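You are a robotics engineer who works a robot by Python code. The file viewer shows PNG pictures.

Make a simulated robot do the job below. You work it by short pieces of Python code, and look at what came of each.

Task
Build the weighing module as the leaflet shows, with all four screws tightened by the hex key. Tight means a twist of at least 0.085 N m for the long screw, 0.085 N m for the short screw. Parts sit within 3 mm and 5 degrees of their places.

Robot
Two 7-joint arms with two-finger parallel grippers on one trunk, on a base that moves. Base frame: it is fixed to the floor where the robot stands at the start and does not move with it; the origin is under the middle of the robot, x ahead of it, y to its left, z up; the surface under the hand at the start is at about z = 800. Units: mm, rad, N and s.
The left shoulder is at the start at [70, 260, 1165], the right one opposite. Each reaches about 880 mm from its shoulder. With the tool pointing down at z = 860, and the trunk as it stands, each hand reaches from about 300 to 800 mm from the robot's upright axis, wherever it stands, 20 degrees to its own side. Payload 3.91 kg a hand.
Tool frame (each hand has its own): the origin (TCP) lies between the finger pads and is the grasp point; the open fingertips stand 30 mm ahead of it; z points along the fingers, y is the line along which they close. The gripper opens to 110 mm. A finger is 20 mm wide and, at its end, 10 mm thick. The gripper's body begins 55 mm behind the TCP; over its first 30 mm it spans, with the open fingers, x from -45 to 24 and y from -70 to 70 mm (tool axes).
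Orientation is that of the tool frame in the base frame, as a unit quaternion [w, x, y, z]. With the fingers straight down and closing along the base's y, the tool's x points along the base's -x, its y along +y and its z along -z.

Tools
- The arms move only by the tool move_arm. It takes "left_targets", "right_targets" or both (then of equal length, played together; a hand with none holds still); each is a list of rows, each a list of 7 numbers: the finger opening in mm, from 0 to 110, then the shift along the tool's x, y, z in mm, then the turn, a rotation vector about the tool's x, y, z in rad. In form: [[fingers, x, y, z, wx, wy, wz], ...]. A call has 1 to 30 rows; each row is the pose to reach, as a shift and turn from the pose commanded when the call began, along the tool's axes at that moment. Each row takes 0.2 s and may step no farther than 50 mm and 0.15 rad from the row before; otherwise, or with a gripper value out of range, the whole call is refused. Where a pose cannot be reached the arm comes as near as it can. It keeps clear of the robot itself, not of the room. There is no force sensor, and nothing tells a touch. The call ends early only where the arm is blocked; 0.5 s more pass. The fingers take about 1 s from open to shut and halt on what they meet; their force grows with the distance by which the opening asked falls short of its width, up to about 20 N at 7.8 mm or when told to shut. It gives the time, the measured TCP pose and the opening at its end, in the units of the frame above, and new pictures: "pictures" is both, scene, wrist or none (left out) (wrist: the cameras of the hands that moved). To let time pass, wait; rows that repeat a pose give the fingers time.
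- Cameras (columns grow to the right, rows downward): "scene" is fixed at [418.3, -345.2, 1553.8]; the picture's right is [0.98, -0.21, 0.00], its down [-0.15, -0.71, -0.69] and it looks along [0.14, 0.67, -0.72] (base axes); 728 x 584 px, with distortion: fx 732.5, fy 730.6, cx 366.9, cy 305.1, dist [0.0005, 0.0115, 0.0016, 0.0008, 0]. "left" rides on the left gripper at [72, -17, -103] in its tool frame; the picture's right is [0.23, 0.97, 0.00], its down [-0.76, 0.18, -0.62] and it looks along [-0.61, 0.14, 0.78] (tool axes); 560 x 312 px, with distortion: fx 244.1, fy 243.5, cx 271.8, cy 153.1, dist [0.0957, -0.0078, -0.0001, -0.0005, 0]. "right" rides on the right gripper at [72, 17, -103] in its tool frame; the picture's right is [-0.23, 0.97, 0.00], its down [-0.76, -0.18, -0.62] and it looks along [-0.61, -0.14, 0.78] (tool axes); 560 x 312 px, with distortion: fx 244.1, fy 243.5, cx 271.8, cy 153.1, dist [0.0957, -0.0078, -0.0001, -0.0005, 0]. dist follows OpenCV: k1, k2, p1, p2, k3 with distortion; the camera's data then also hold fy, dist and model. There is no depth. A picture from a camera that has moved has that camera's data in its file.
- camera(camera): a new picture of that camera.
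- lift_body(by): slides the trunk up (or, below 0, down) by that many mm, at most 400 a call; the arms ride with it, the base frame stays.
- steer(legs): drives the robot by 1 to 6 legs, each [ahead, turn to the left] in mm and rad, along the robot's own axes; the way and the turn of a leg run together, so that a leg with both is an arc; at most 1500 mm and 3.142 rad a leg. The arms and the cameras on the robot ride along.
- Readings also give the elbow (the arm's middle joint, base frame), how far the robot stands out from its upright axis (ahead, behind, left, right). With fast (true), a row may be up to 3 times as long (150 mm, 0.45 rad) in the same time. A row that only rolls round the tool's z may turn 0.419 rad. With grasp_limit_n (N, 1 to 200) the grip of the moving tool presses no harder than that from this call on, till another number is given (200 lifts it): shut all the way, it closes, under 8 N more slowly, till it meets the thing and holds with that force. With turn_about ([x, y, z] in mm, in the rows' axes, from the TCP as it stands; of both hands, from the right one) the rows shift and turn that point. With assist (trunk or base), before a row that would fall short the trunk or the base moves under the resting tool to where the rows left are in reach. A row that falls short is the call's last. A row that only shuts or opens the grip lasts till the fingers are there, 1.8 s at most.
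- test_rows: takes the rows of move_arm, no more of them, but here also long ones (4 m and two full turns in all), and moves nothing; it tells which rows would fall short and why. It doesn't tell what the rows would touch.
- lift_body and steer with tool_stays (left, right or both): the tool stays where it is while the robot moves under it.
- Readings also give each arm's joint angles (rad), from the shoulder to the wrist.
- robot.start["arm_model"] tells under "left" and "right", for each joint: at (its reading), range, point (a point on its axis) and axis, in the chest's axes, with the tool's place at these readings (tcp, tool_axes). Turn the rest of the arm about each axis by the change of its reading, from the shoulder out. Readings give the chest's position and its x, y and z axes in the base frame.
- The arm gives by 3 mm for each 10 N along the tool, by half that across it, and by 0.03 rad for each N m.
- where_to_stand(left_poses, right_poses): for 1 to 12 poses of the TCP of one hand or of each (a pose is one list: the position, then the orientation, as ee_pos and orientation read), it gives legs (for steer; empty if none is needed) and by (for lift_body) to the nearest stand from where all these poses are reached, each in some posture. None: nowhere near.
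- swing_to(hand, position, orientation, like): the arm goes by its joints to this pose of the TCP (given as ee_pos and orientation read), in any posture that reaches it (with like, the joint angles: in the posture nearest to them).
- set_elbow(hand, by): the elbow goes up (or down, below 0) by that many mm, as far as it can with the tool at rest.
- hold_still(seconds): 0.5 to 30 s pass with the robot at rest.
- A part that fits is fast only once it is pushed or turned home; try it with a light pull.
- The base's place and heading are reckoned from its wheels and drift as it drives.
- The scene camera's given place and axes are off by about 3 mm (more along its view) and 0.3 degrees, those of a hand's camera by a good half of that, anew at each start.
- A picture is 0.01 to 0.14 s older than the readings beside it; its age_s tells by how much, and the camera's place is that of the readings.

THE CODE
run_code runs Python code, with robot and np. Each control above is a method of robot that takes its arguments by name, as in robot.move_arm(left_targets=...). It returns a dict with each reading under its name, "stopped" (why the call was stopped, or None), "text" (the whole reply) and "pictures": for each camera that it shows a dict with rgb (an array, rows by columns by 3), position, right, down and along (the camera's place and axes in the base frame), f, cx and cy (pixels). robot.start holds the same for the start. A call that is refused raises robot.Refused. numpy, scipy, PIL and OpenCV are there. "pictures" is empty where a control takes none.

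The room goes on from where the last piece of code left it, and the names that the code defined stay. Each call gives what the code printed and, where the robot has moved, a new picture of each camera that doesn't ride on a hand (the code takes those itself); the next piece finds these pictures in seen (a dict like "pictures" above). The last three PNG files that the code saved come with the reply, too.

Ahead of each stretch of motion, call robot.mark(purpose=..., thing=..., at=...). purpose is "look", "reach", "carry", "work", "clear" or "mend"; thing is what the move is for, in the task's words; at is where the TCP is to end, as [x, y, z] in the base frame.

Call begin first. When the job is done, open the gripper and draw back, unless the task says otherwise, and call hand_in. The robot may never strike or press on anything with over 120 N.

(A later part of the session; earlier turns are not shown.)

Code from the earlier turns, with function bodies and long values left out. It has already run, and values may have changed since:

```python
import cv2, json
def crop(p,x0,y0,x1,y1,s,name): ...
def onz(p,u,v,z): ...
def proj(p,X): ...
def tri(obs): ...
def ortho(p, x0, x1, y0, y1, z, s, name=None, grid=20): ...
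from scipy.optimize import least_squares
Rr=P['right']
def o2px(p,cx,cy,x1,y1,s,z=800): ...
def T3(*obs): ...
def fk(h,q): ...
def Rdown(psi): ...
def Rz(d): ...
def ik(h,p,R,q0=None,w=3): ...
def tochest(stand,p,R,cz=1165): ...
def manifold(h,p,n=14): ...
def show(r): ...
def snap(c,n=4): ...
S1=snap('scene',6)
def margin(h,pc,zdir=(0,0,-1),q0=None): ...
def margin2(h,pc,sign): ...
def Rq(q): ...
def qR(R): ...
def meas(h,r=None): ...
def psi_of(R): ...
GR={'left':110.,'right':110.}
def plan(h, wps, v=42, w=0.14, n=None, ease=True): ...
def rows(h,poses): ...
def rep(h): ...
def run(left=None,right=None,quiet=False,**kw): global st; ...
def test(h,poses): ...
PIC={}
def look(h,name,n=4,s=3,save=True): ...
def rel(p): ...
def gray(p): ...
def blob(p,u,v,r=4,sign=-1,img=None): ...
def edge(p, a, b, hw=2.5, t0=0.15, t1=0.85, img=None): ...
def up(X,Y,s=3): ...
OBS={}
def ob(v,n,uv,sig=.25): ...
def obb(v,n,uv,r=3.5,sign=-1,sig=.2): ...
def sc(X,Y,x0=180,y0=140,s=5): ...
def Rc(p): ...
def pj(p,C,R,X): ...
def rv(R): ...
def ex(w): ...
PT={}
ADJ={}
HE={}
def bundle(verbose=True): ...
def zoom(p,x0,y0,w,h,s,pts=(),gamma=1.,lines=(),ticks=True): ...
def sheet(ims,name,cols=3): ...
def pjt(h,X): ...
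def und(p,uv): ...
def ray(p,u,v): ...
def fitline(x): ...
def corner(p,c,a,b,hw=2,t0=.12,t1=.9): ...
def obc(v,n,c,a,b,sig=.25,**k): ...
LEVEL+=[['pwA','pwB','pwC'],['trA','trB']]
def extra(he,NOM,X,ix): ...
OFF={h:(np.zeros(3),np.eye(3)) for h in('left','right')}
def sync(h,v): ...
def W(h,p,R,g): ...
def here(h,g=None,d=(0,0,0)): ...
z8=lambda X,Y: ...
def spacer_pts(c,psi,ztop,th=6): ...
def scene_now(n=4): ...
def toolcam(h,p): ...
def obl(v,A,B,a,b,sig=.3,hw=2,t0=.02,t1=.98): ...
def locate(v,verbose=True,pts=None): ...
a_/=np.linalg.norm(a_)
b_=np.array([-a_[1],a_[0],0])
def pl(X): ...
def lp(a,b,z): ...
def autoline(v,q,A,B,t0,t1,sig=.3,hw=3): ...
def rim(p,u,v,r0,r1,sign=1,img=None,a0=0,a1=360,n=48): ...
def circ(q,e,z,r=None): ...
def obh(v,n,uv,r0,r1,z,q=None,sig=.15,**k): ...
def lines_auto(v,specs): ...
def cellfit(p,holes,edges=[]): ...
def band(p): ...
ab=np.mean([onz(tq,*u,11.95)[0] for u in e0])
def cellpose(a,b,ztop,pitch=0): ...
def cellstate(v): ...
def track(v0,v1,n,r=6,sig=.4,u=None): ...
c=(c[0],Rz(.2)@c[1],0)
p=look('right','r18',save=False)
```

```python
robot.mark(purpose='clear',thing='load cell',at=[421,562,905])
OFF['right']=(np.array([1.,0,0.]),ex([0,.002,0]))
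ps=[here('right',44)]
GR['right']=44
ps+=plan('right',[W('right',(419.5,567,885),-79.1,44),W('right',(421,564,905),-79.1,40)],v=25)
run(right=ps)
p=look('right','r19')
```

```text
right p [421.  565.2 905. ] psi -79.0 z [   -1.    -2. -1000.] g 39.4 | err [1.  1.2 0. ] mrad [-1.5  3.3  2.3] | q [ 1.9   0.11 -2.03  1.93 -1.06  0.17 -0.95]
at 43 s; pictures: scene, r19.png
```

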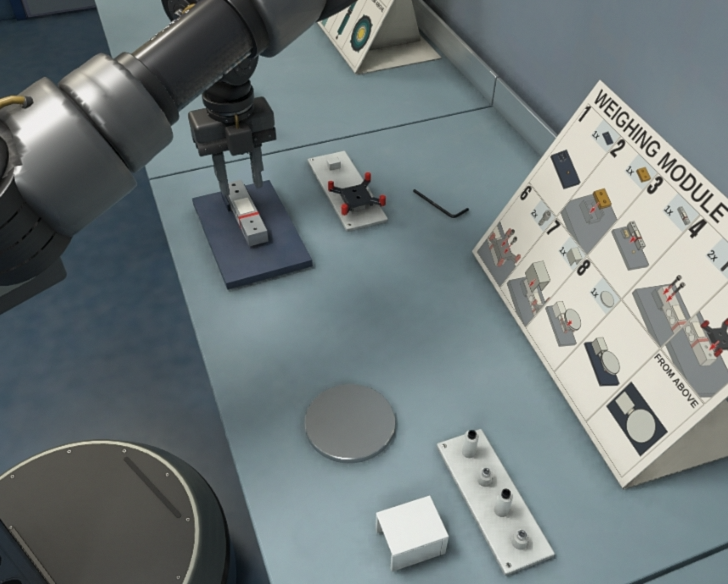

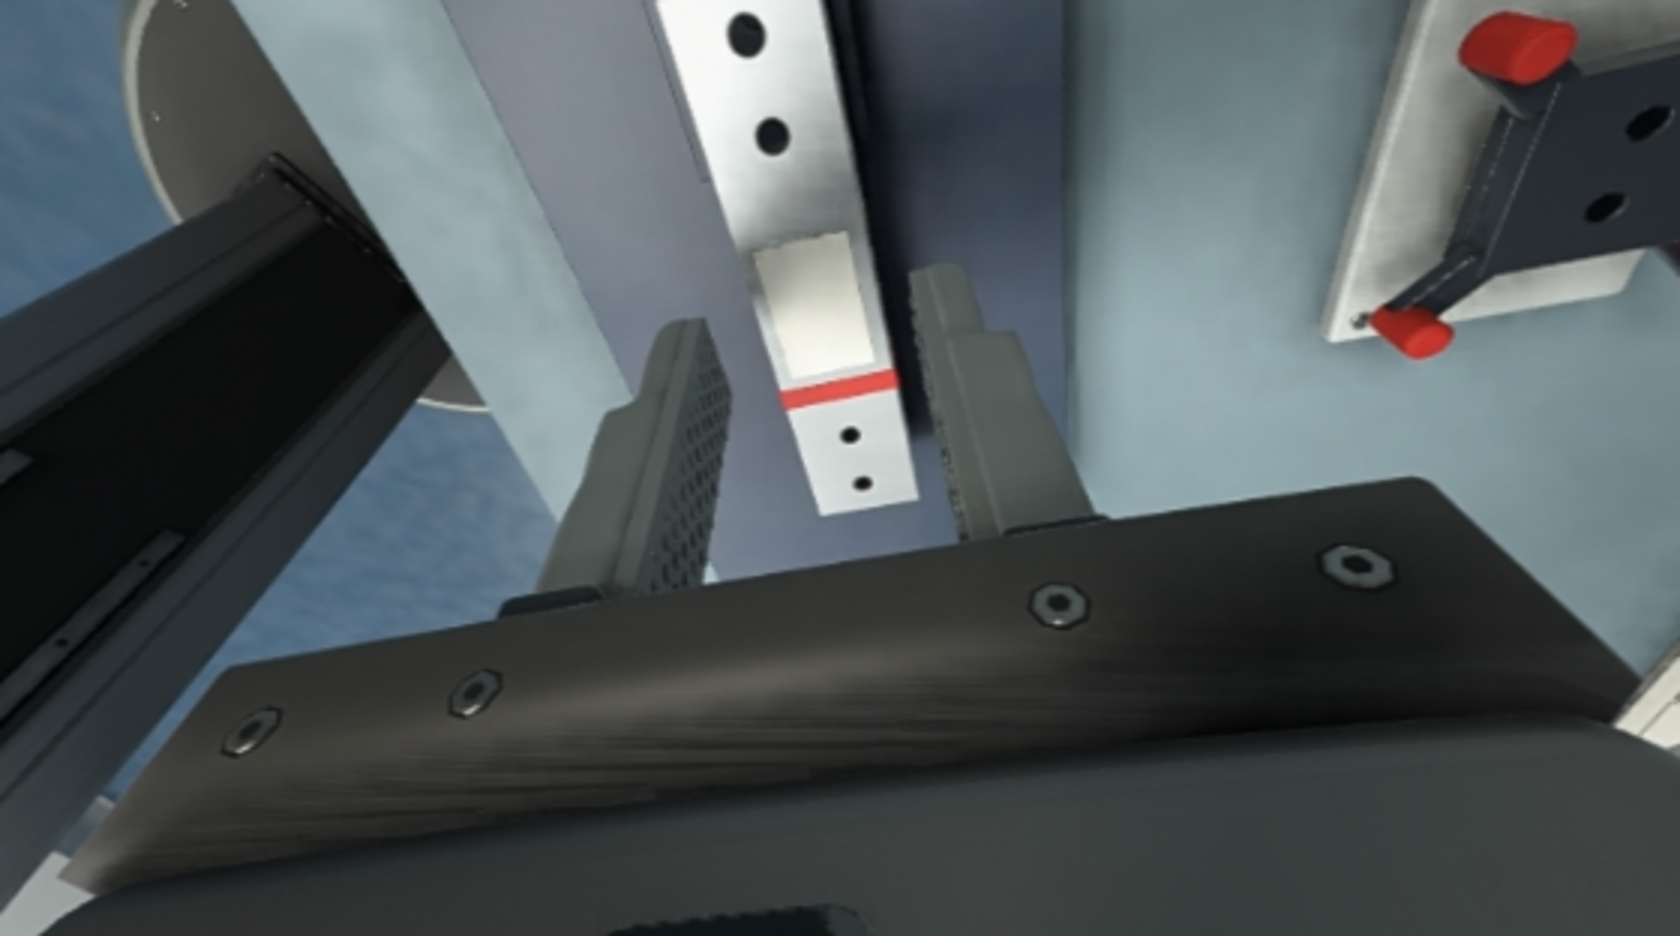

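```python
obb('r19','sp1',up(1648,123),8,sig=.4);obb('r19','sp2',up(1604,207),7.5,sig=.4)
q=lines_auto('r19',[('plA','plD',.22,.75),('plB','plC',.3,.9)])
for n,u,r0,r1,z in(('h1',(746,35),4.5,9,845),('h2',(772,136),4,8,845),('h3',(850,435),2,5,844.6),('h4',(862,483),2,5,844.5)):
    PT[n]=obh('r19',n,up(*u),r0,r1,z);print(pl(PT[n]))
robot.mark(purpose='reach',thing='long screw',at=[637,90,868])
ps=plan('right',[W('right',(575,205,925),-79,24)]);test('right',ps+plan('right',[W('right',(637,90,900),-79,24)])[-1:])
run(right=ps)
p=look('right','r20')
```

```text
r19 TCP [420.86 564.39 904.17] psi -79.11 zax [   -1.03    -1.47 -1000.  ] vs reading [-0.14 -0.81 -0.83] res {'sp1': (0.08, 0.1), 'sp2': (0.17, -0.04), 'L0': (0.38, 0.08), 'L1': (-0.6, 0.5), 'L2': (1.57, -1.22), 'L3': (-1.56, -0.71)}
r19 h1 [248.33  11.42] dia 7.08 fit 0.02
[ -9.12  -0.24 845.  ]
r19 h2 [257.05  45.19] dia 7.03 fit 0.03
[  8.91  -0.12 845.  ]
r19 h3 [282.98 144.68] dia 5.29 fit 0.06
[ 88.11   0.38 844.6 ]
r19 h4 [287.14 160.71] dia 5.28 fit 0.04
[106.15   0.44 844.5 ]
every row is in reach
right p [574.2 206.5 926.2] psi -78.8 z [   -4.    -2. -1000.] g 24.0 | err [0.2 1.5 1.2] mrad [-1.8  6.1  3.4] | q [ 2.21  1.19 -2.32  2.23 -1.32  0.09 -1.78]
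at 46 s; pictures: scene, r20.png
```

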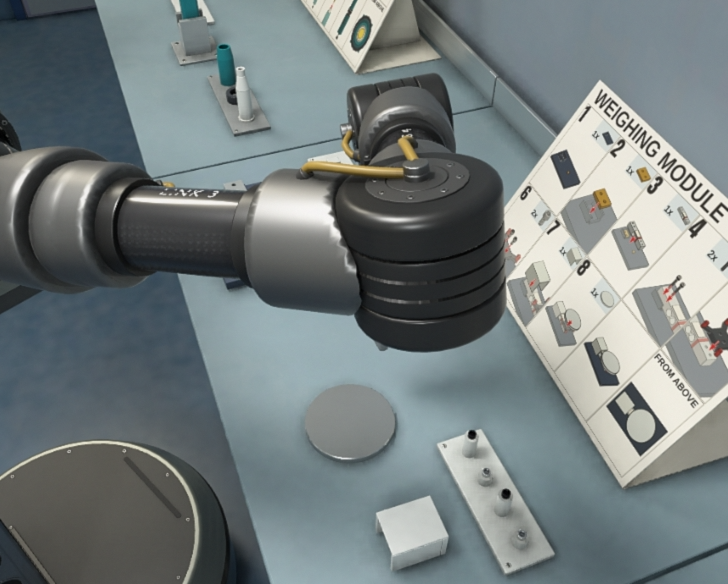

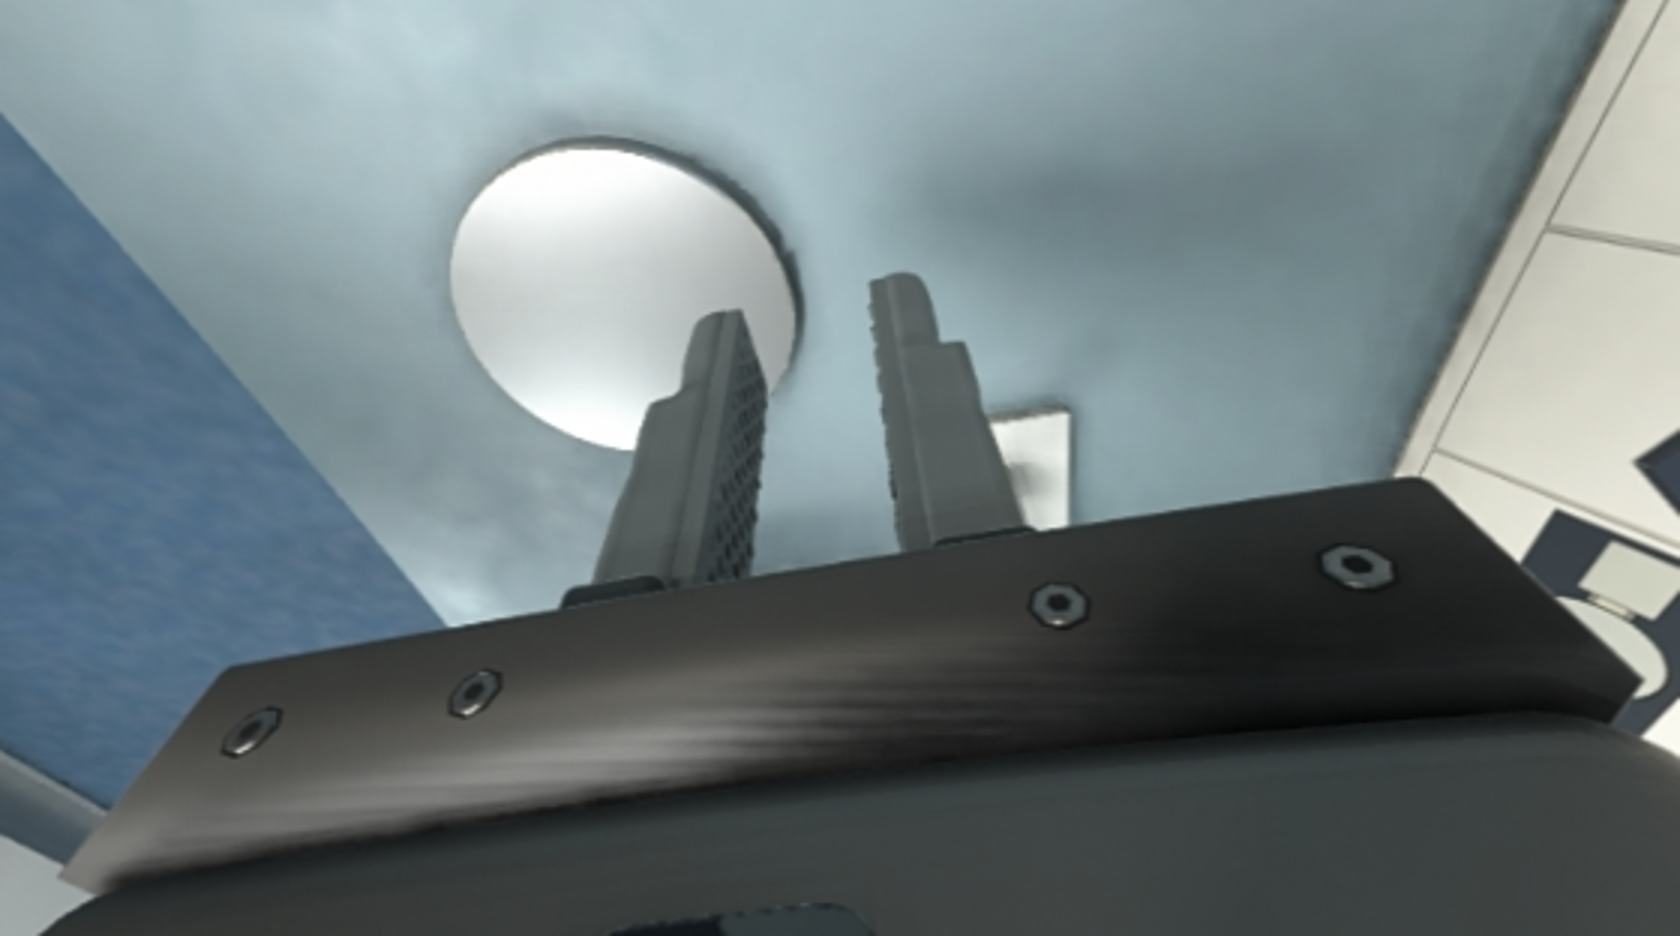

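```python
q=locate('r20');e=rim(PIC['r20'],*up(625,295),44,62,sign=-1,a0=95,a1=250,n=60)
e=np.array([u for u in e]);
pts=[]
for a in np.radians(np.r_[np.arange(95,200,4),np.arange(215,375,4)]):
    pass
for z in (803,806,809,812): print(z,circ(q,e,z))
es=rim(S1,350.6,421.5,33,47,sign=0,a0=150,a1=330,n=50)
for z in (803,806,809,812): print('scene',z,circ(ADJ['s1'],es,z))
zoom(PIC['r20'],140,35,140,120,8,pts=e).save('b.png')
s5=lambda X,Y:sc(X,Y,290,370)
for n,a,b in(('L1',(910,318),(1016,307)),('S1',(981,505),(1104,317)),('L2',(1080,613),(1191,279)),('S2',(1160,817),(1273,290))):
    print(n,tri([(ADJ['s1'],*s5(*a)),(ADJ['r0'],*o2px(Rr,*b,820,600,2))]))
X=tri([(ADJ['s1'],*s5(910,318)),(ADJ['r0'],*o2px(Rr,1016,307,820,600,2))])[0]
OFF['right']=(np.array([.3,1.2,0.3]),ex([0,.004,0.002]))
run(right=plan('right',[W('right',(X[0]-3,X[1]+6,X[2]+62),-79,24),W('right',(X[0],X[1],X[2]+48),-79,24)]))
p=look('right','r21');zoom(p,225,55,100,100,12,gamma=.6).save('a.png')
```

```text
r20 TCP [574.08 205.77 925.65] psi -78.83 zax [  -3.51   -1.47 -999.99] vs reading [-0.12 -0.73 -0.55] res {}
803 (array([508.39, 161.42, 803.  ]), 55.622635124101166, 0.08789446202151652)
806 (array([509.3, 163. , 806. ]), 54.88190629407123, 0.08680029829692515)
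809 (array([510.21, 164.57, 809.  ]), 54.14116211521806, 0.08570007044543715)
812 (array([511.13, 166.15, 812.  ]), 53.40040125239067, 0.08459335454057992)
scene 803 (array([512.23, 168.32, 803.  ]), 55.13817433860709, 0.16203133300282246)
scene 806 (array([511.88, 166.28, 806.  ]), 54.91690333737983, 0.1613871187663598)
scene 809 (array([511.53, 164.24, 809.  ]), 54.695636489454394, 0.16074221994917082)
scene 812 (array([511.18, 162.2 , 812.  ]), 54.47437263804505, 0.16009835816803886)
L1 (array([638.85,  92.85, 846.38]), [array([-0.4,  0.5]), array([0.2, 0.3])])
S1 (array([644.95,  52.85, 829.54]), [array([-0.3,  0.3]), array([0.1, 0.2])])
L2 (array([652.26,  14.49, 846.23]), [array([-0.4,  0.5]), array([0.2, 0.3])])
S2 (array([658.27, -25.73, 829.96]), [array([-0.5,  0.5]), array([0.2, 0.3])])
right p [639.7  93.  894.9] psi -79.1 z [    3.    -3. -1000.] g 24.0 | err [1.15 1.35 0.82] mrad [-2.5  0.9 -0.2] | q [ 2.22  1.44 -2.34  1.87 -1.43  0.04 -2.33]
at 48 s; pictures: scene, b.png, r21.png, a.png
```

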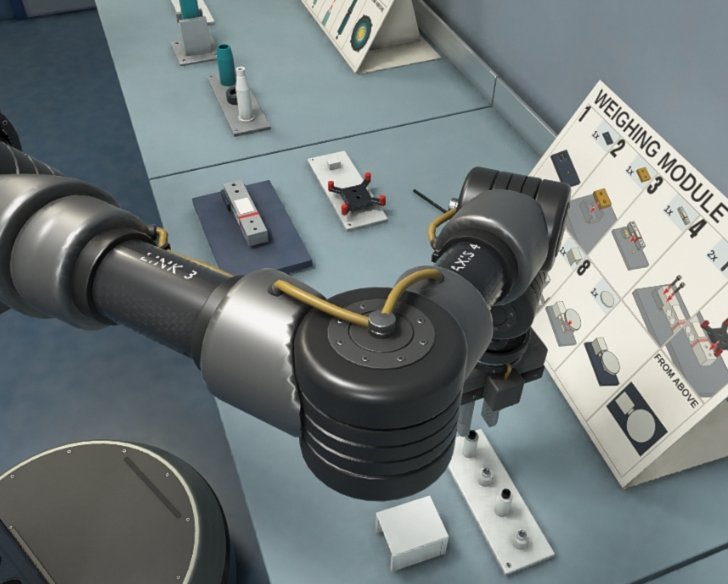

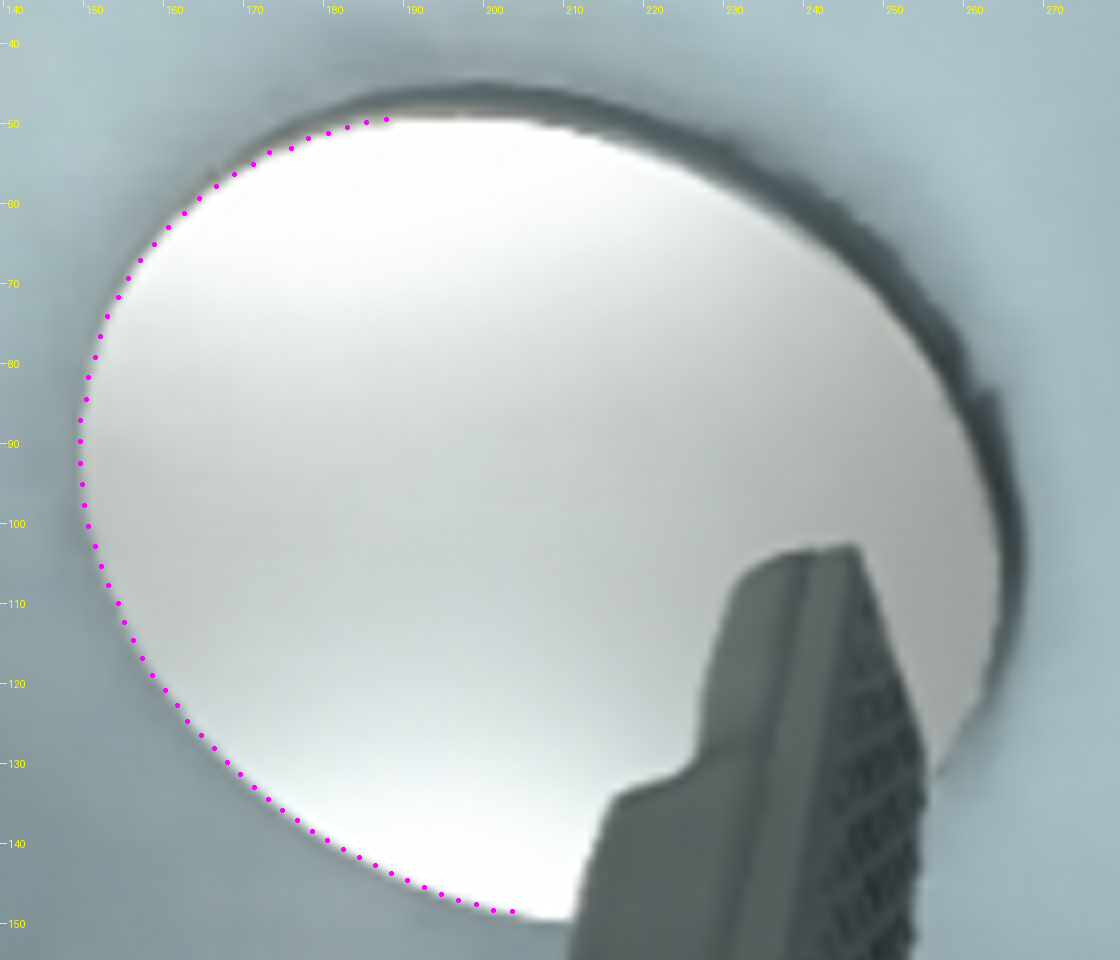

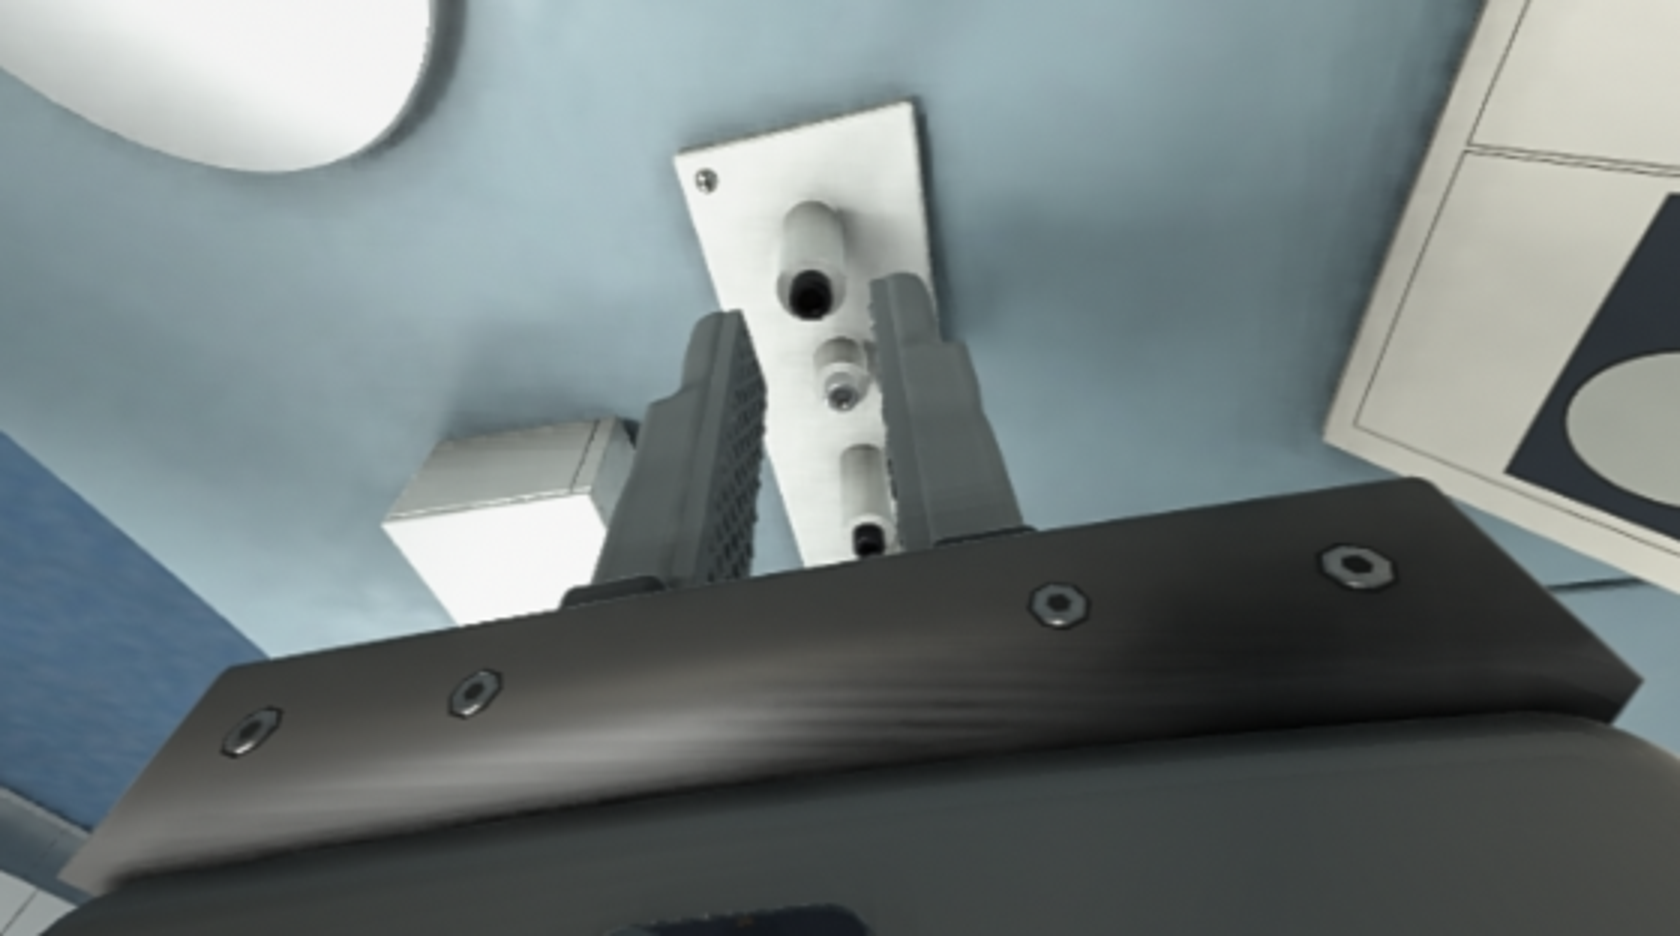

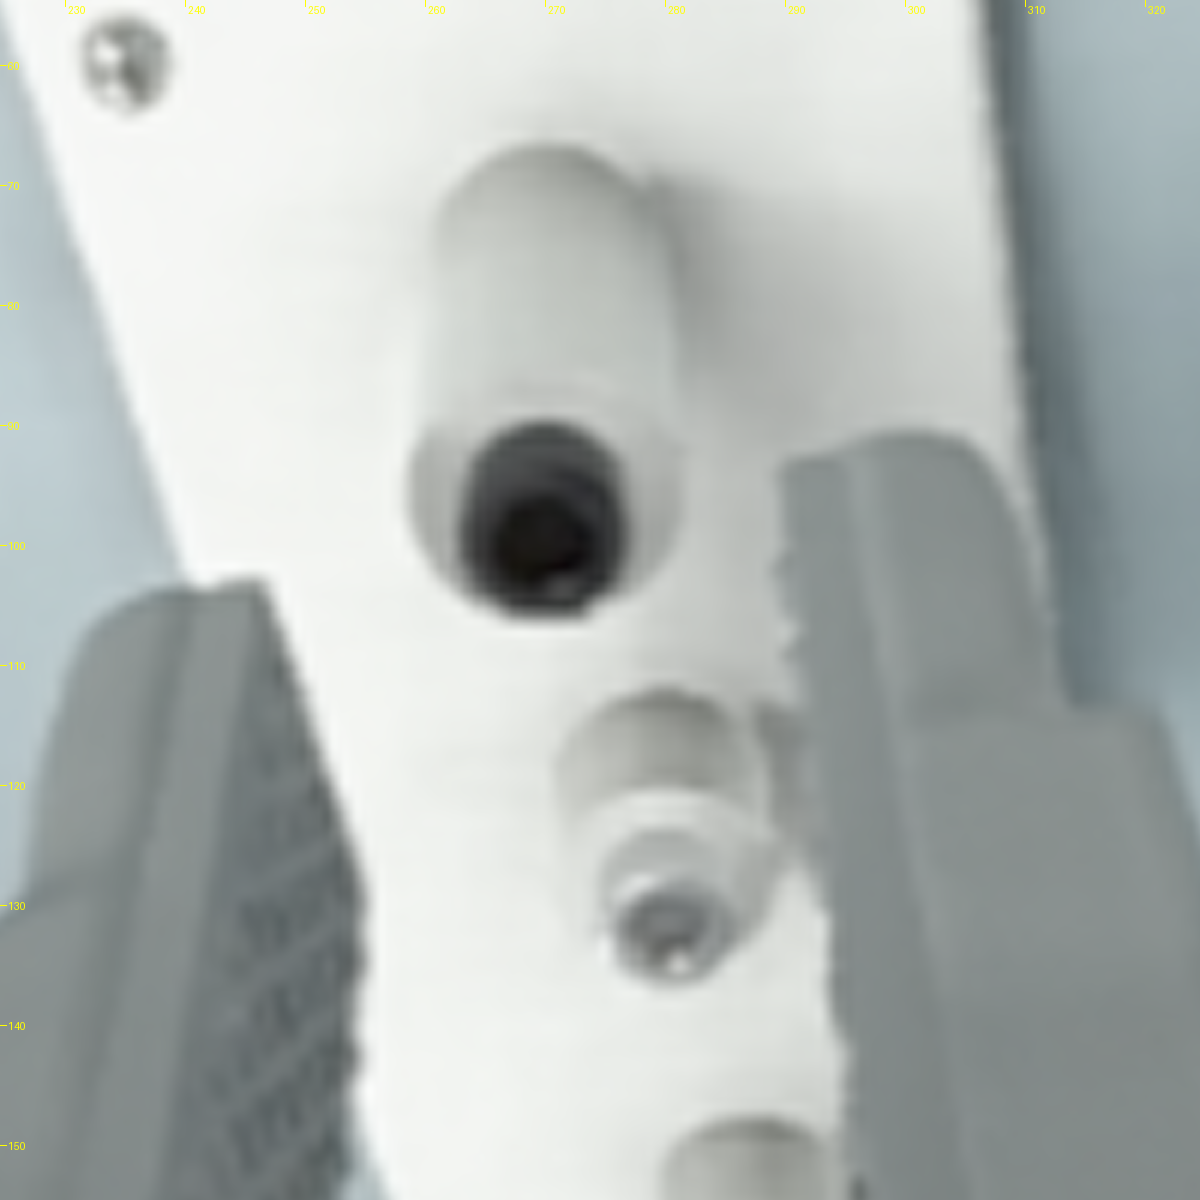

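```python
obc('r21','rA',up(673,155),up(912,100),up(718,305));obc('r21','rB',up(912,100),up(673,155),up(928,270))
obc('s1','rA',s5(733,371),s5(860,328),s5(1076,1020));obc('s1','rB',s5(955,294),s5(935,301),s5(1325,915),sig=.6)
o6=lambda X,Y:o2px(Rr,X,Y,820,600,2)
obc('r0','rA',o6(982,422),o6(1322,370),o6(963,304),sig=.4);obc('r0','rB',o6(963,304),o6(982,422),o6(1005,297),sig=.6)
ob('r20','rB',up(1070,412),.5)
ob('r21','L1',(269.9,99.5),.3);ob('r21','S1',(280.4,131.8),.3);ob('r21','L2',up(868,543),.5)
for n,a,b in(('L1',(910,316),(1016,304)),('S1',(981,505),(1104,317)),('L2',(1080,611),(1191,276)),('S2',(1160,817),(1273,290))):
    ob('s1',n,s5(*a),.5);ob('r0',n,o6(*b),.6)
LEVEL=[g for g in LEVEL if g[0] not in('trA',)]+[['trA','trB','rA','rB'],['L1','L2'],['S1','S2']]
for v in('r9','r10','r13','r14','r15','r16','r17','r18','r19'): OBS.pop(v,None)
bundle(False);q=ADJ['r21'];print(q['tcp'][0],psi_of(q['tcp'][1]))
for n in('rA','rB','L1','L2','S1','S2','pk1','pk2','plA'): print(n,PT[n])
p=PIC['r21']
def arcfit(q,arcs,x0,free):
    # arcs: list of (pts, rname, zname); x0 dict with x,y and named radii/heights
    def f(v):
        d={**x0,**dict(zip(free,v))};return np.concatenate([[np.hypot(*(onz(q,*u,d[z])[:2]-[d['x'],d['y']]))-d[r] for u in e] for e,r,z in arcs])
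    o=least_squares(f,[x0[k] for k in free],loss='cauchy',f_scale=.15);d={**x0,**dict(zip(free,o.x))};print({k:round(float(v),2) for k,v in d.items()},'fit %.2f'%np.median(np.abs(o.fun)));return d
A1=rim(p,270,76,7,12,-1*-1,a0=195,a1=320,n=24);A2=rim(p,270,95,9.5,13.5,1,a0=130,a1=200,n=12);A2b=rim(p,270,95,9.5,13.5,1,a0=-10,a1=45,n=10)
A3=rim(p,270,96,4.5,9,1,a0=200,a1=340,n=24);A4=rim(p,270,99.5,5,9,1,a0=10,a1=170,n=24)
d=arcfit(q,[(A1,'rs','z0'),(A2,'rs','zs'),(A2b,'rs','zs'),(A3,'rh','zb'),(A4,'rh','zt')],dict(x=639,y=92,rs=7.5,rh=4.5,z0=PT['rA'][2],zs=838,zb=840,zt=846),['x','y','rs','rh','zs','zb','zt'])
zoom(p,250,60,45,55,18,gamma=.45,pts=np.vstack([A1,A2,A2b,A3,A4])).save('a.png')
```

```text
r21 rA [-0.43  0.38]
r21 rB [-0.03  0.1 ]
s1 rA [-0.3  -0.28]
s1 rB [-0.12 -0.05]
r0 rA [-0.06 -0.22]
r0 rB [ 0.1  -0.01]
cost 143.21180864517194 dof 257 he [-0.27  0.25  1.04  0.29  0.41 -0.24 -0.36  0.1   1.03 -0.42  0.45 -0.03] HE right [  72.04   16.84 -102.59] ep [ 2.24  1.6  -2.2 ]
[639.9   92.76 894.81] -79.24007660421375
rA [605.36 111.67 806.15]
rB [664.04 121.75 806.13]
L1 [638.94  92.36 846.76]
L2 [652.15  14.45 846.71]
S1 [645.77  53.3  827.62]
S2 [658.99 -25.39 827.63]
pk1 [409.81 612.57 817.14]
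pk2 [413.31 594.73 817.07]
plA [340.52 628.28 816.95]
{'x': 638.91, 'y': 91.78, 'rs': 8.02, 'rh': 4.72, 'z0': 806.15, 'zs': 840.07, 'zb': 840.43, 'zt': 846.58} fit 0.05
at 48 s; pictures: a.png
```

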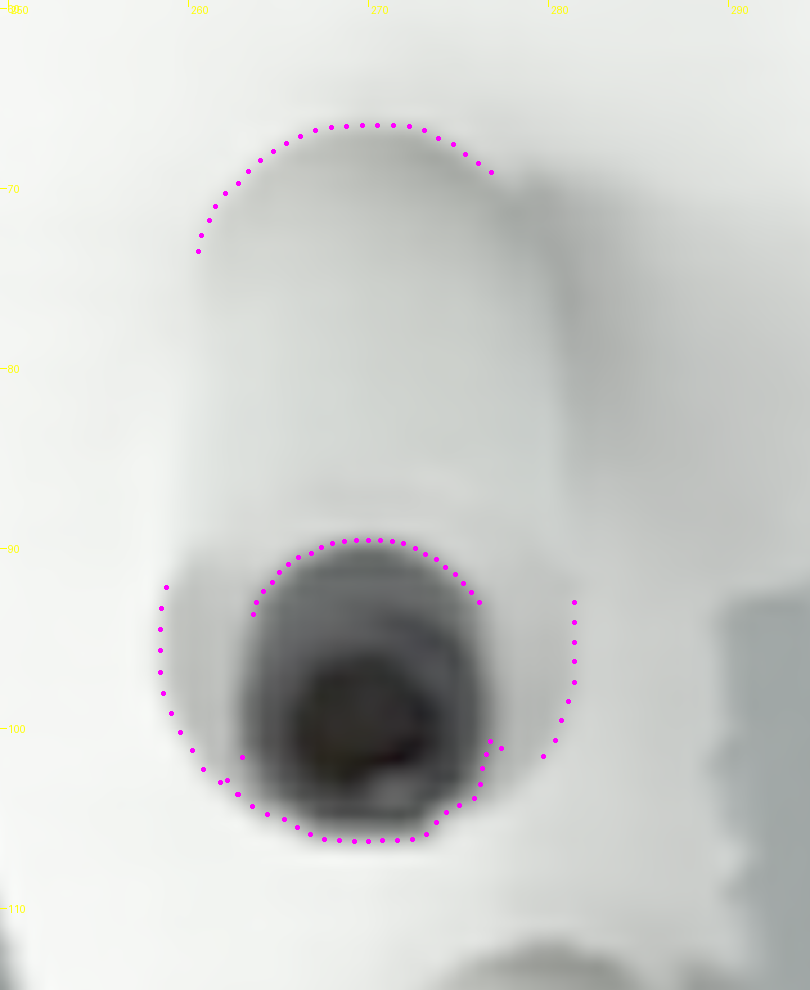

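```python
print(PT['trA'],PT['trB'])
sync('right','r21')
ps=plan('right',[W('right',(638.9,91.8,870.2),-79.1,15)],v=12)
run(right=ps)
p=look('right','r22',save=False)
q=locate('r22',False)
for n,c,a,b in(('rA','rA','rB',None),): pass
def rackobs(v):
    q=locate(v,False);ra=PT['rB']-PT['rA'];dn=np.array([ra[1],-ra[0],0])/np.linalg.norm(ra)
    f=lambda X:proj(q,X)[0]
    obc(v,'rA',f(PT['rA']),f(PT['rB']),f(PT['rA']+dn*25),hw=3);obc(v,'rB',f(PT['rB']),f(PT['rA']),f(PT['rB']+dn*25),hw=3)
    return locate(v)
q=rackobs('r22');T,R=q['tcp'];print(R.T@(np.array([638.9,91.8,840.1])-T))
zoom(p,225,55,100,100,12,gamma=.6).save('a.png')
```

```text
[539.64 714.16 806.11] [608.19 726.12 806.11]
off [1.35 1.11 0.72] [-1.69  2.65 -2.19]
right p [638.9  91.8 871.2] psi -78.8 z [    2.    -4. -1000.] g 15.3 | err [1.35 1.11 1.72] mrad [-5.8  0.8  3. ] | q [ 2.16  1.44 -2.34  1.86 -1.37  0.01 -2.34]
r22 rA [ 0.83 -0.07]
r22 rB [ 0.12 -0.03]
r22 TCP [638.94  91.66 871.79] psi -78.86 zax [    1.49    -2.75 -1000.  ] vs reading [ 0.04 -0.14  0.59] res {'rA': (-0.33, 0.04), 'rB': (0.26, 0.01)}
[ 0.24 -0.04 31.69]
at 49 s; pictures: scene, a.png
```

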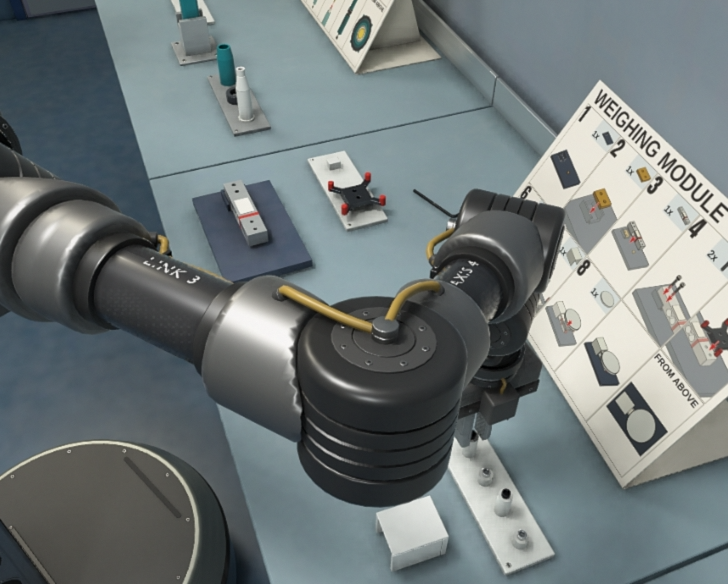

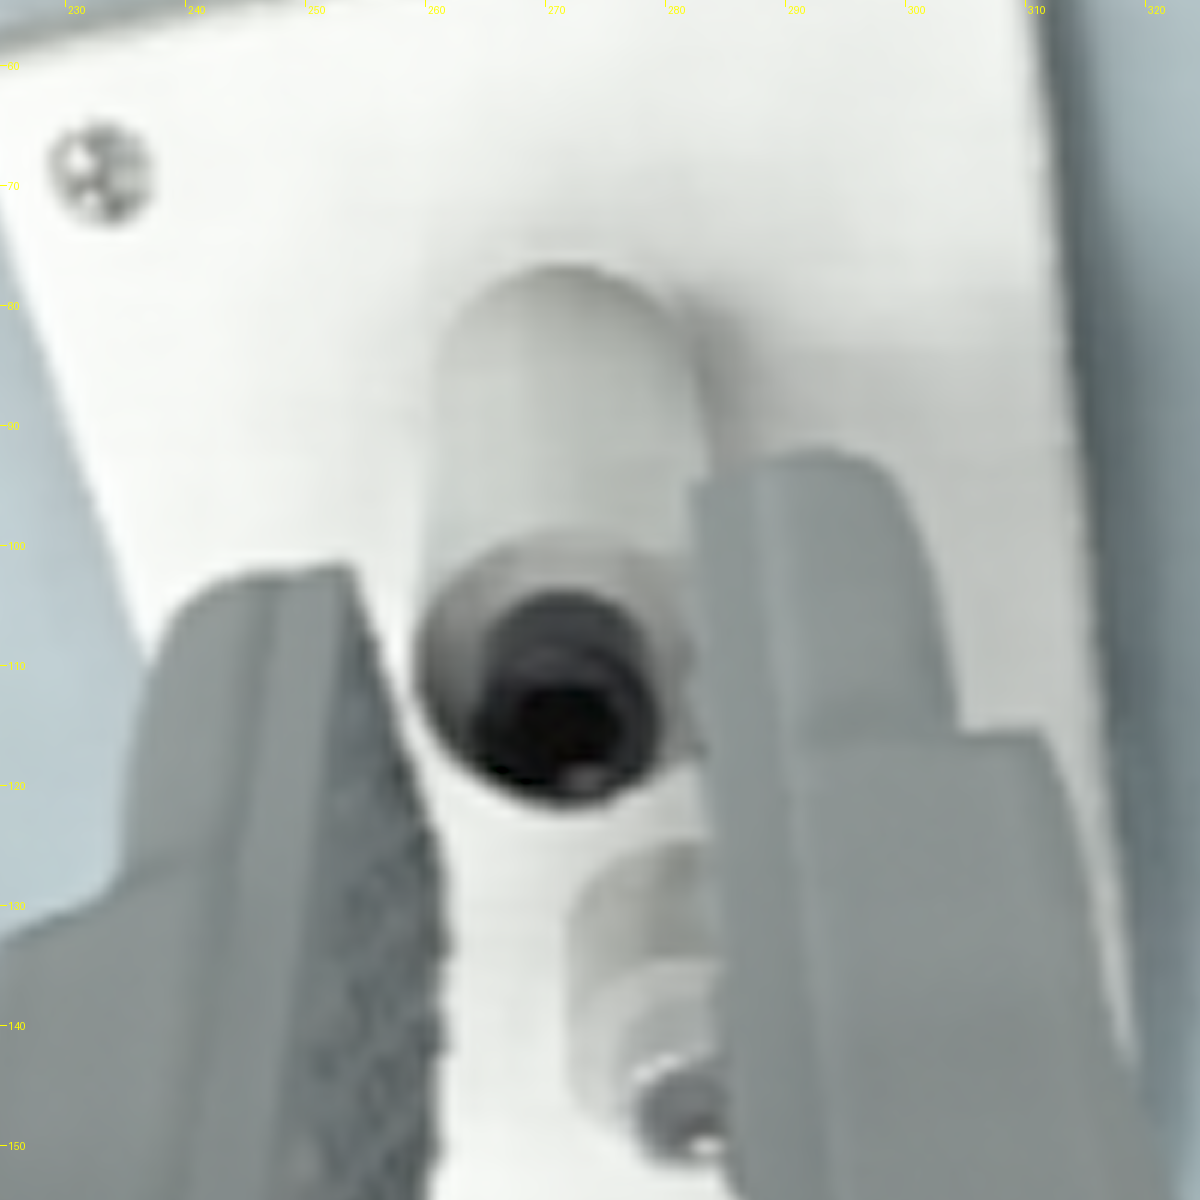

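```python
LEVEL=[g for g in LEVEL if g[0]!='trA']+[['trA','trB'],['rA','rB']]
OBS['r21']['L1']=(np.array([269.9,99.5]),.4);ob('r22','L1',(271.6,114.9),.4)
bundle(False);print(PT['trA'],PT['rA'],PT['L1'],PT['S1'],PT['plA'],PT['sb1'],PT['lc1'])
q=ADJ['r21'];d=arcfit(q,[(A1,'rs','z0'),(A2,'rs','zs'),(A2b,'rs','zs'),(A3,'rh','zb'),(A4,'rh','zt')],dict(x=639,y=92,rs=7.5,rh=4.5,z0=PT['rA'][2],zs=838,zb=840,zt=846),['x','y','rs','rh','zs','zb','zt'])
p=PIC['r22'];q=ADJ['r22']
B1=rim(p,271.7,87,8,13,1,a0=200,a1=320,n=24);B2=rim(p,271.6,110.5,10,14.5,1,a0=115,a1=260,n=24);B3=rim(p,271.7,110.5,4.5,9,1,a0=200,a1=340,n=24);B4=rim(p,271.7,115,5,9,1,a0=10,a1=100,n=14)
d=arcfit(q,[(B1,'rs','z0'),(B2,'rs','zs'),(B3,'rh','zb'),(B4,'rh','zt')],dict(x=639,y=92,rs=7.5,rh=4.5,z0=PT['rA'][2],zs=838,zb=840,zt=846),['x','y','rs','rh','zs','zb','zt'])
print(q['tcp'][0],ADJ['r21']['tcp'][0],PIC['r22']['position']-PIC['r21']['position'])
```

```text
cost 146.74505090587454 dof 269 he [-0.2   0.23  1.09  0.34  0.4  -0.23 -0.38  0.04  1.09 -0.37  0.51 -0.11] HE right [  71.99   16.8  -102.56] ep [ 1.95  1.82 -2.37]
[539.6  714.17 805.93] [605.64 111.76 806.58] [639.12  92.61 846.92] [645.89  53.54 827.89] [340.51 628.22 816.87] [519.06 673.46 805.66] [673.23 436.76 821.23]
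{'x': 639.01, 'y': 91.96, 'rs': 8.0, 'rh': 4.7, 'z0': 806.58, 'zs': 840.4, 'zb': 840.76, 'zt': 846.9} fit 0.05
{'x': 639.18, 'y': 92.08, 'rs': 7.86, 'rh': 4.63, 'z0': 806.58, 'zs': 840.6, 'zb': 840.52, 'zt': 846.64} fit 0.05
[638.99  91.59 871.73] [640.    92.72 894.67] [ -1.1  -0.7 -22.9]
at 49 s; pictures: none, as the robot has not moved
```

```python
c=here('right',d=(0,.2,-1.3))
run(right=[c,(c[0],c[1],0)])
p=look('right','r23',save=False);q=rackobs('r23');T,R=q['tcp'];print(R.T@(np.array([639.1,92.0,840.5])-T))
robot.mark(purpose='carry',thing='long screw',at=[410,612,881])
run(right=plan('right',[here('right',d=(0,0,48))],v=11))
p2=look('right','r24',save=False)
sheet([zoom(x,240,70,65,70,13,gamma=.6) for x in(p,p2)],'a.png',2)
```

```text
right p [637.6  92.2 872.1] psi -78.8 z [    1.    -6. -1000.] g 9.0 | err [0.05 1.31 3.92] mrad [-7.3  2.1  3. ] | q [ 2.15  1.44 -2.34  1.86 -1.37  0.02 -2.34]
r23 rA [-0.31  0.61]
r23 rB [-0.46  0.56]
r23 TCP [638.21  92.03 872.21] psi -78.81 zax [   0.96   -3.45 -999.99] vs reading [ 0.61 -0.17  0.11] res {'rA': (0.0, -0.07), 'rB': (0.03, 0.03)}
[-0.09  0.86 31.71]
right p [637.9  91.3 916.8] psi -79.0 z [    0.     0. -1000.] g 9.0 | err [0.35 0.41 0.62] mrad [-1.7  2.6  0.2] | q [ 2.37  1.43 -2.43  1.89 -1.48  0.07 -2.33]
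at 52 s; pictures: scene, a.png
```

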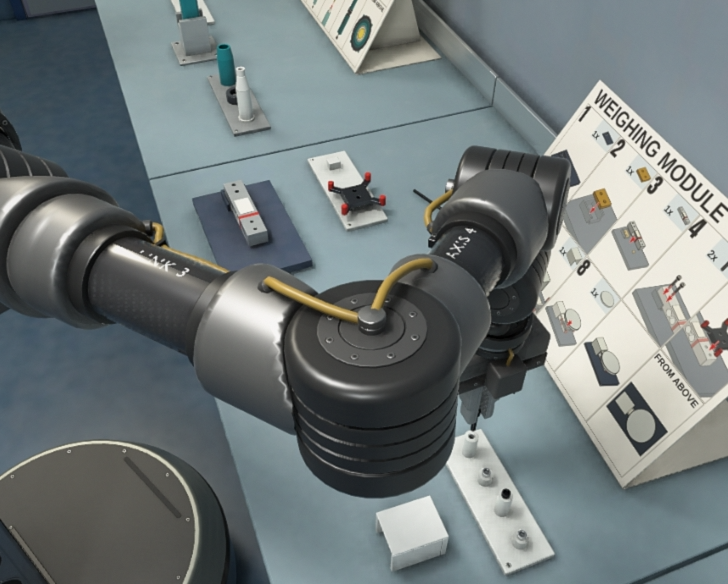

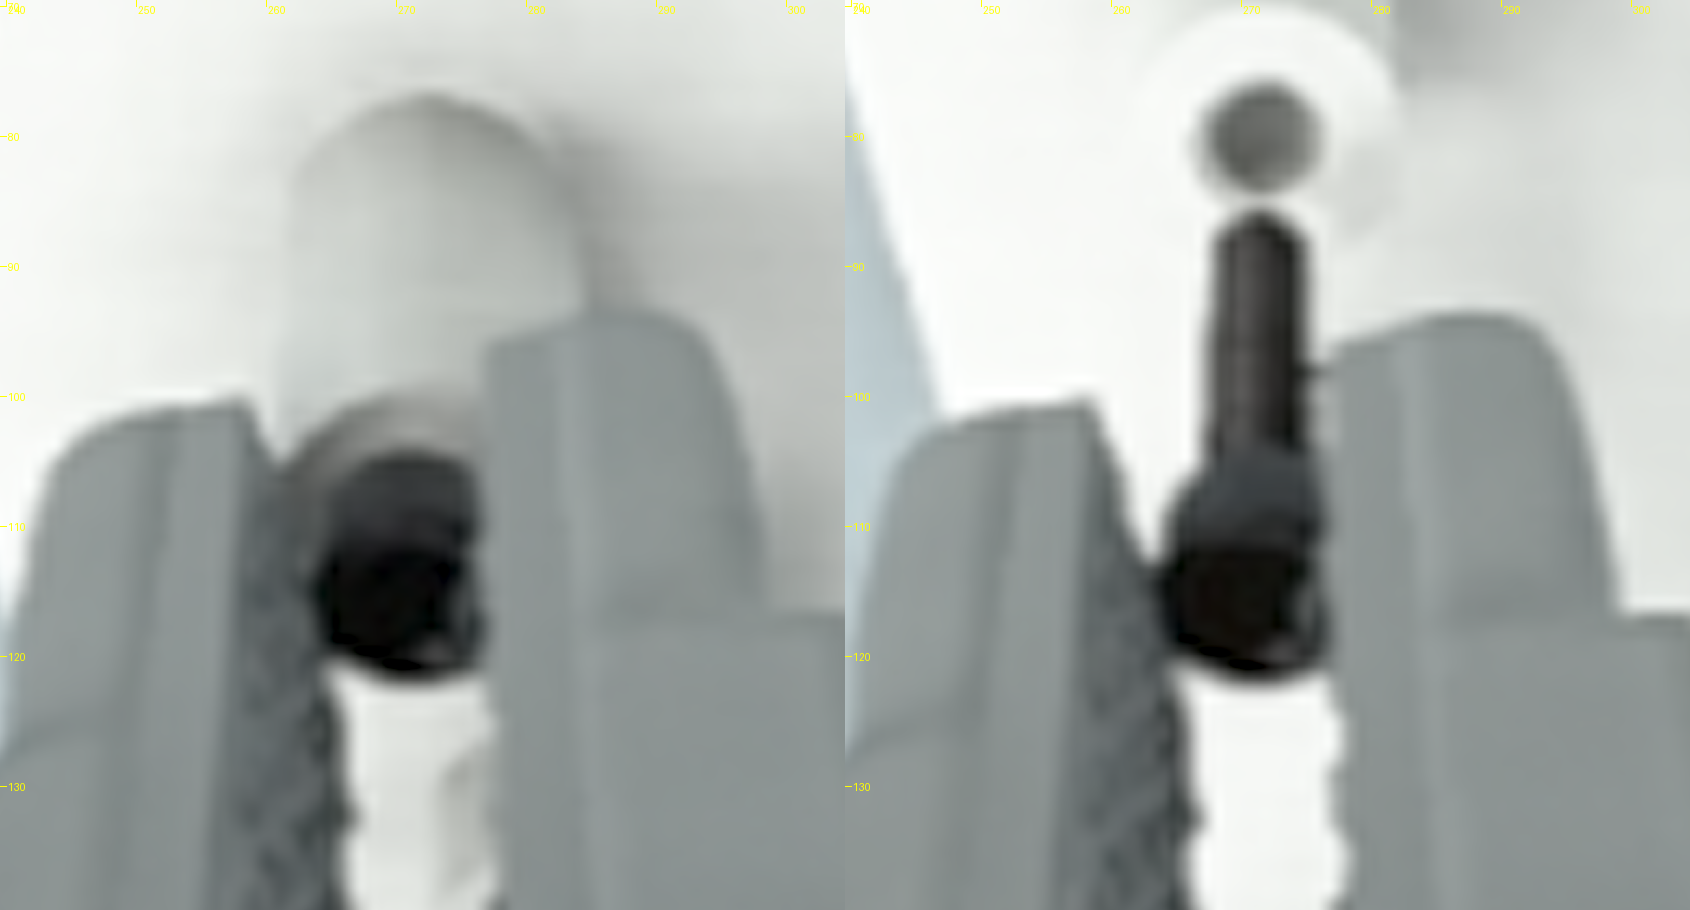

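```python
q=rackobs('r24');T,R=q['tcp'];p=PIC['r24'];s=scene_now(6)
def shank(p,top,bot,hw,h='right',img=None):
    # top: px near tip, bot: px near head ; returns axis plane normal (tool) and widths
    tq=toolcam(h,p);top=np.array(top,float);bot=np.array(bot,float)
    e1=edge(p,top-[hw,0],bot-[hw,0],2,0,1,img);e2=edge(p,top+[hw,0],bot+[hw,0],2,0,1,img)
    l1=fitline(und(p,e1));l2=fitline(und(p,e2));n1=HE[h][1]@l1;n2=HE[h][1]@l2;n1/=np.linalg.norm(n1);n2/=np.linalg.norm(n2)
    if n1@n2<0:n2=-n2
    return (n1+n2)/np.linalg.norm(n1+n2),np.linalg.norm(n1-n2),e1,e2
n,w,e1,e2=shank(p,(271.5,89),(271.3,103),3.8);C=HE['right'][0]
for z in(35,45,55,62): 
    y=C[1]-(n[0]*(0-C[0])+n[2]*(z-C[2]))/n[1];print(z,'y at x=0: %.2f'%y,'dia %.2f'%(w*np.linalg.norm(np.array([0,0,1])@np.eye(3)*0+[C[0],C[1],0])))
tq=toolcam('right',p);E=rim(p,271.5,89.5,2,6,1,a0=215,a1=325,n=16)
for z in (58,60,62,64): print(z,circ(tq,E,z),circ(tq,E,z,2.3)[0])
H3=rim(PIC['r23'],271.3,111,4.5,9,1,a0=200,a1=300,n=16);H4=rim(p,271.3,115,5,9,1,a0=50,a1=130,n=16)
print(circ(tq,H3,31.5,4.7),circ(tq,H4,25.4,4.7))
sheet([zoom(s,455,405,40,50,18,gamma=.8,pts=proj(s,[[639.1,92,840.5],T+R@[0,0,31.5],T+R@[0,0,61.5],T+R@[0,0,63.5]])),zoom(p,252,70,40,50,18,gamma=.7,pts=np.vstack([E,e1,e2,H4]))],'a.png',2)
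```

```text
r24 rA [-0.55  0.18]
r24 rB [-0.68  0.24]
r24 TCP [638.58  91.14 916.57] psi -78.89 zax [    0.89    -0.76 -1000.  ] vs reading [ 0.68 -0.16 -0.23] res {'rA': (-0.0, 0.01), 'rB': (0.06, -0.02)}
35 y at x=0: -0.32 dia 6.88
45 y at x=0: -0.19 dia 6.88
55 y at x=0: -0.06 dia 6.88
62 y at x=0: 0.03 dia 6.88
58 (array([ 2.22,  0.51, 58.  ]), 2.5971940075492097, 0.01527733697085698) [ 6.7   0.87 58.  ]
60 (array([ 1.36,  0.3 , 60.  ]), 2.6293289759735474, 0.01539887216989233) [ 5.9   1.33 60.  ]
62 (array([ 0.49,  0.1 , 62.  ]), 2.6614585362522187, 0.015518849540920643) [ 5.01  0.47 62.  ]
64 (array([-0.38, -0.1 , 64.  ]), 2.6935824940095077, 0.01563726260942966) [ 4.16  0.28 64.  ]
(array([ 0.09,  0.1 , 31.5 ]), 1.8896667282830855, 0.08019649990117239) (array([ 0.32, -0.  , 25.4 ]), 1.5995090328579105, 0.0365861376228267)
at 52 s; pictures: a.png
```

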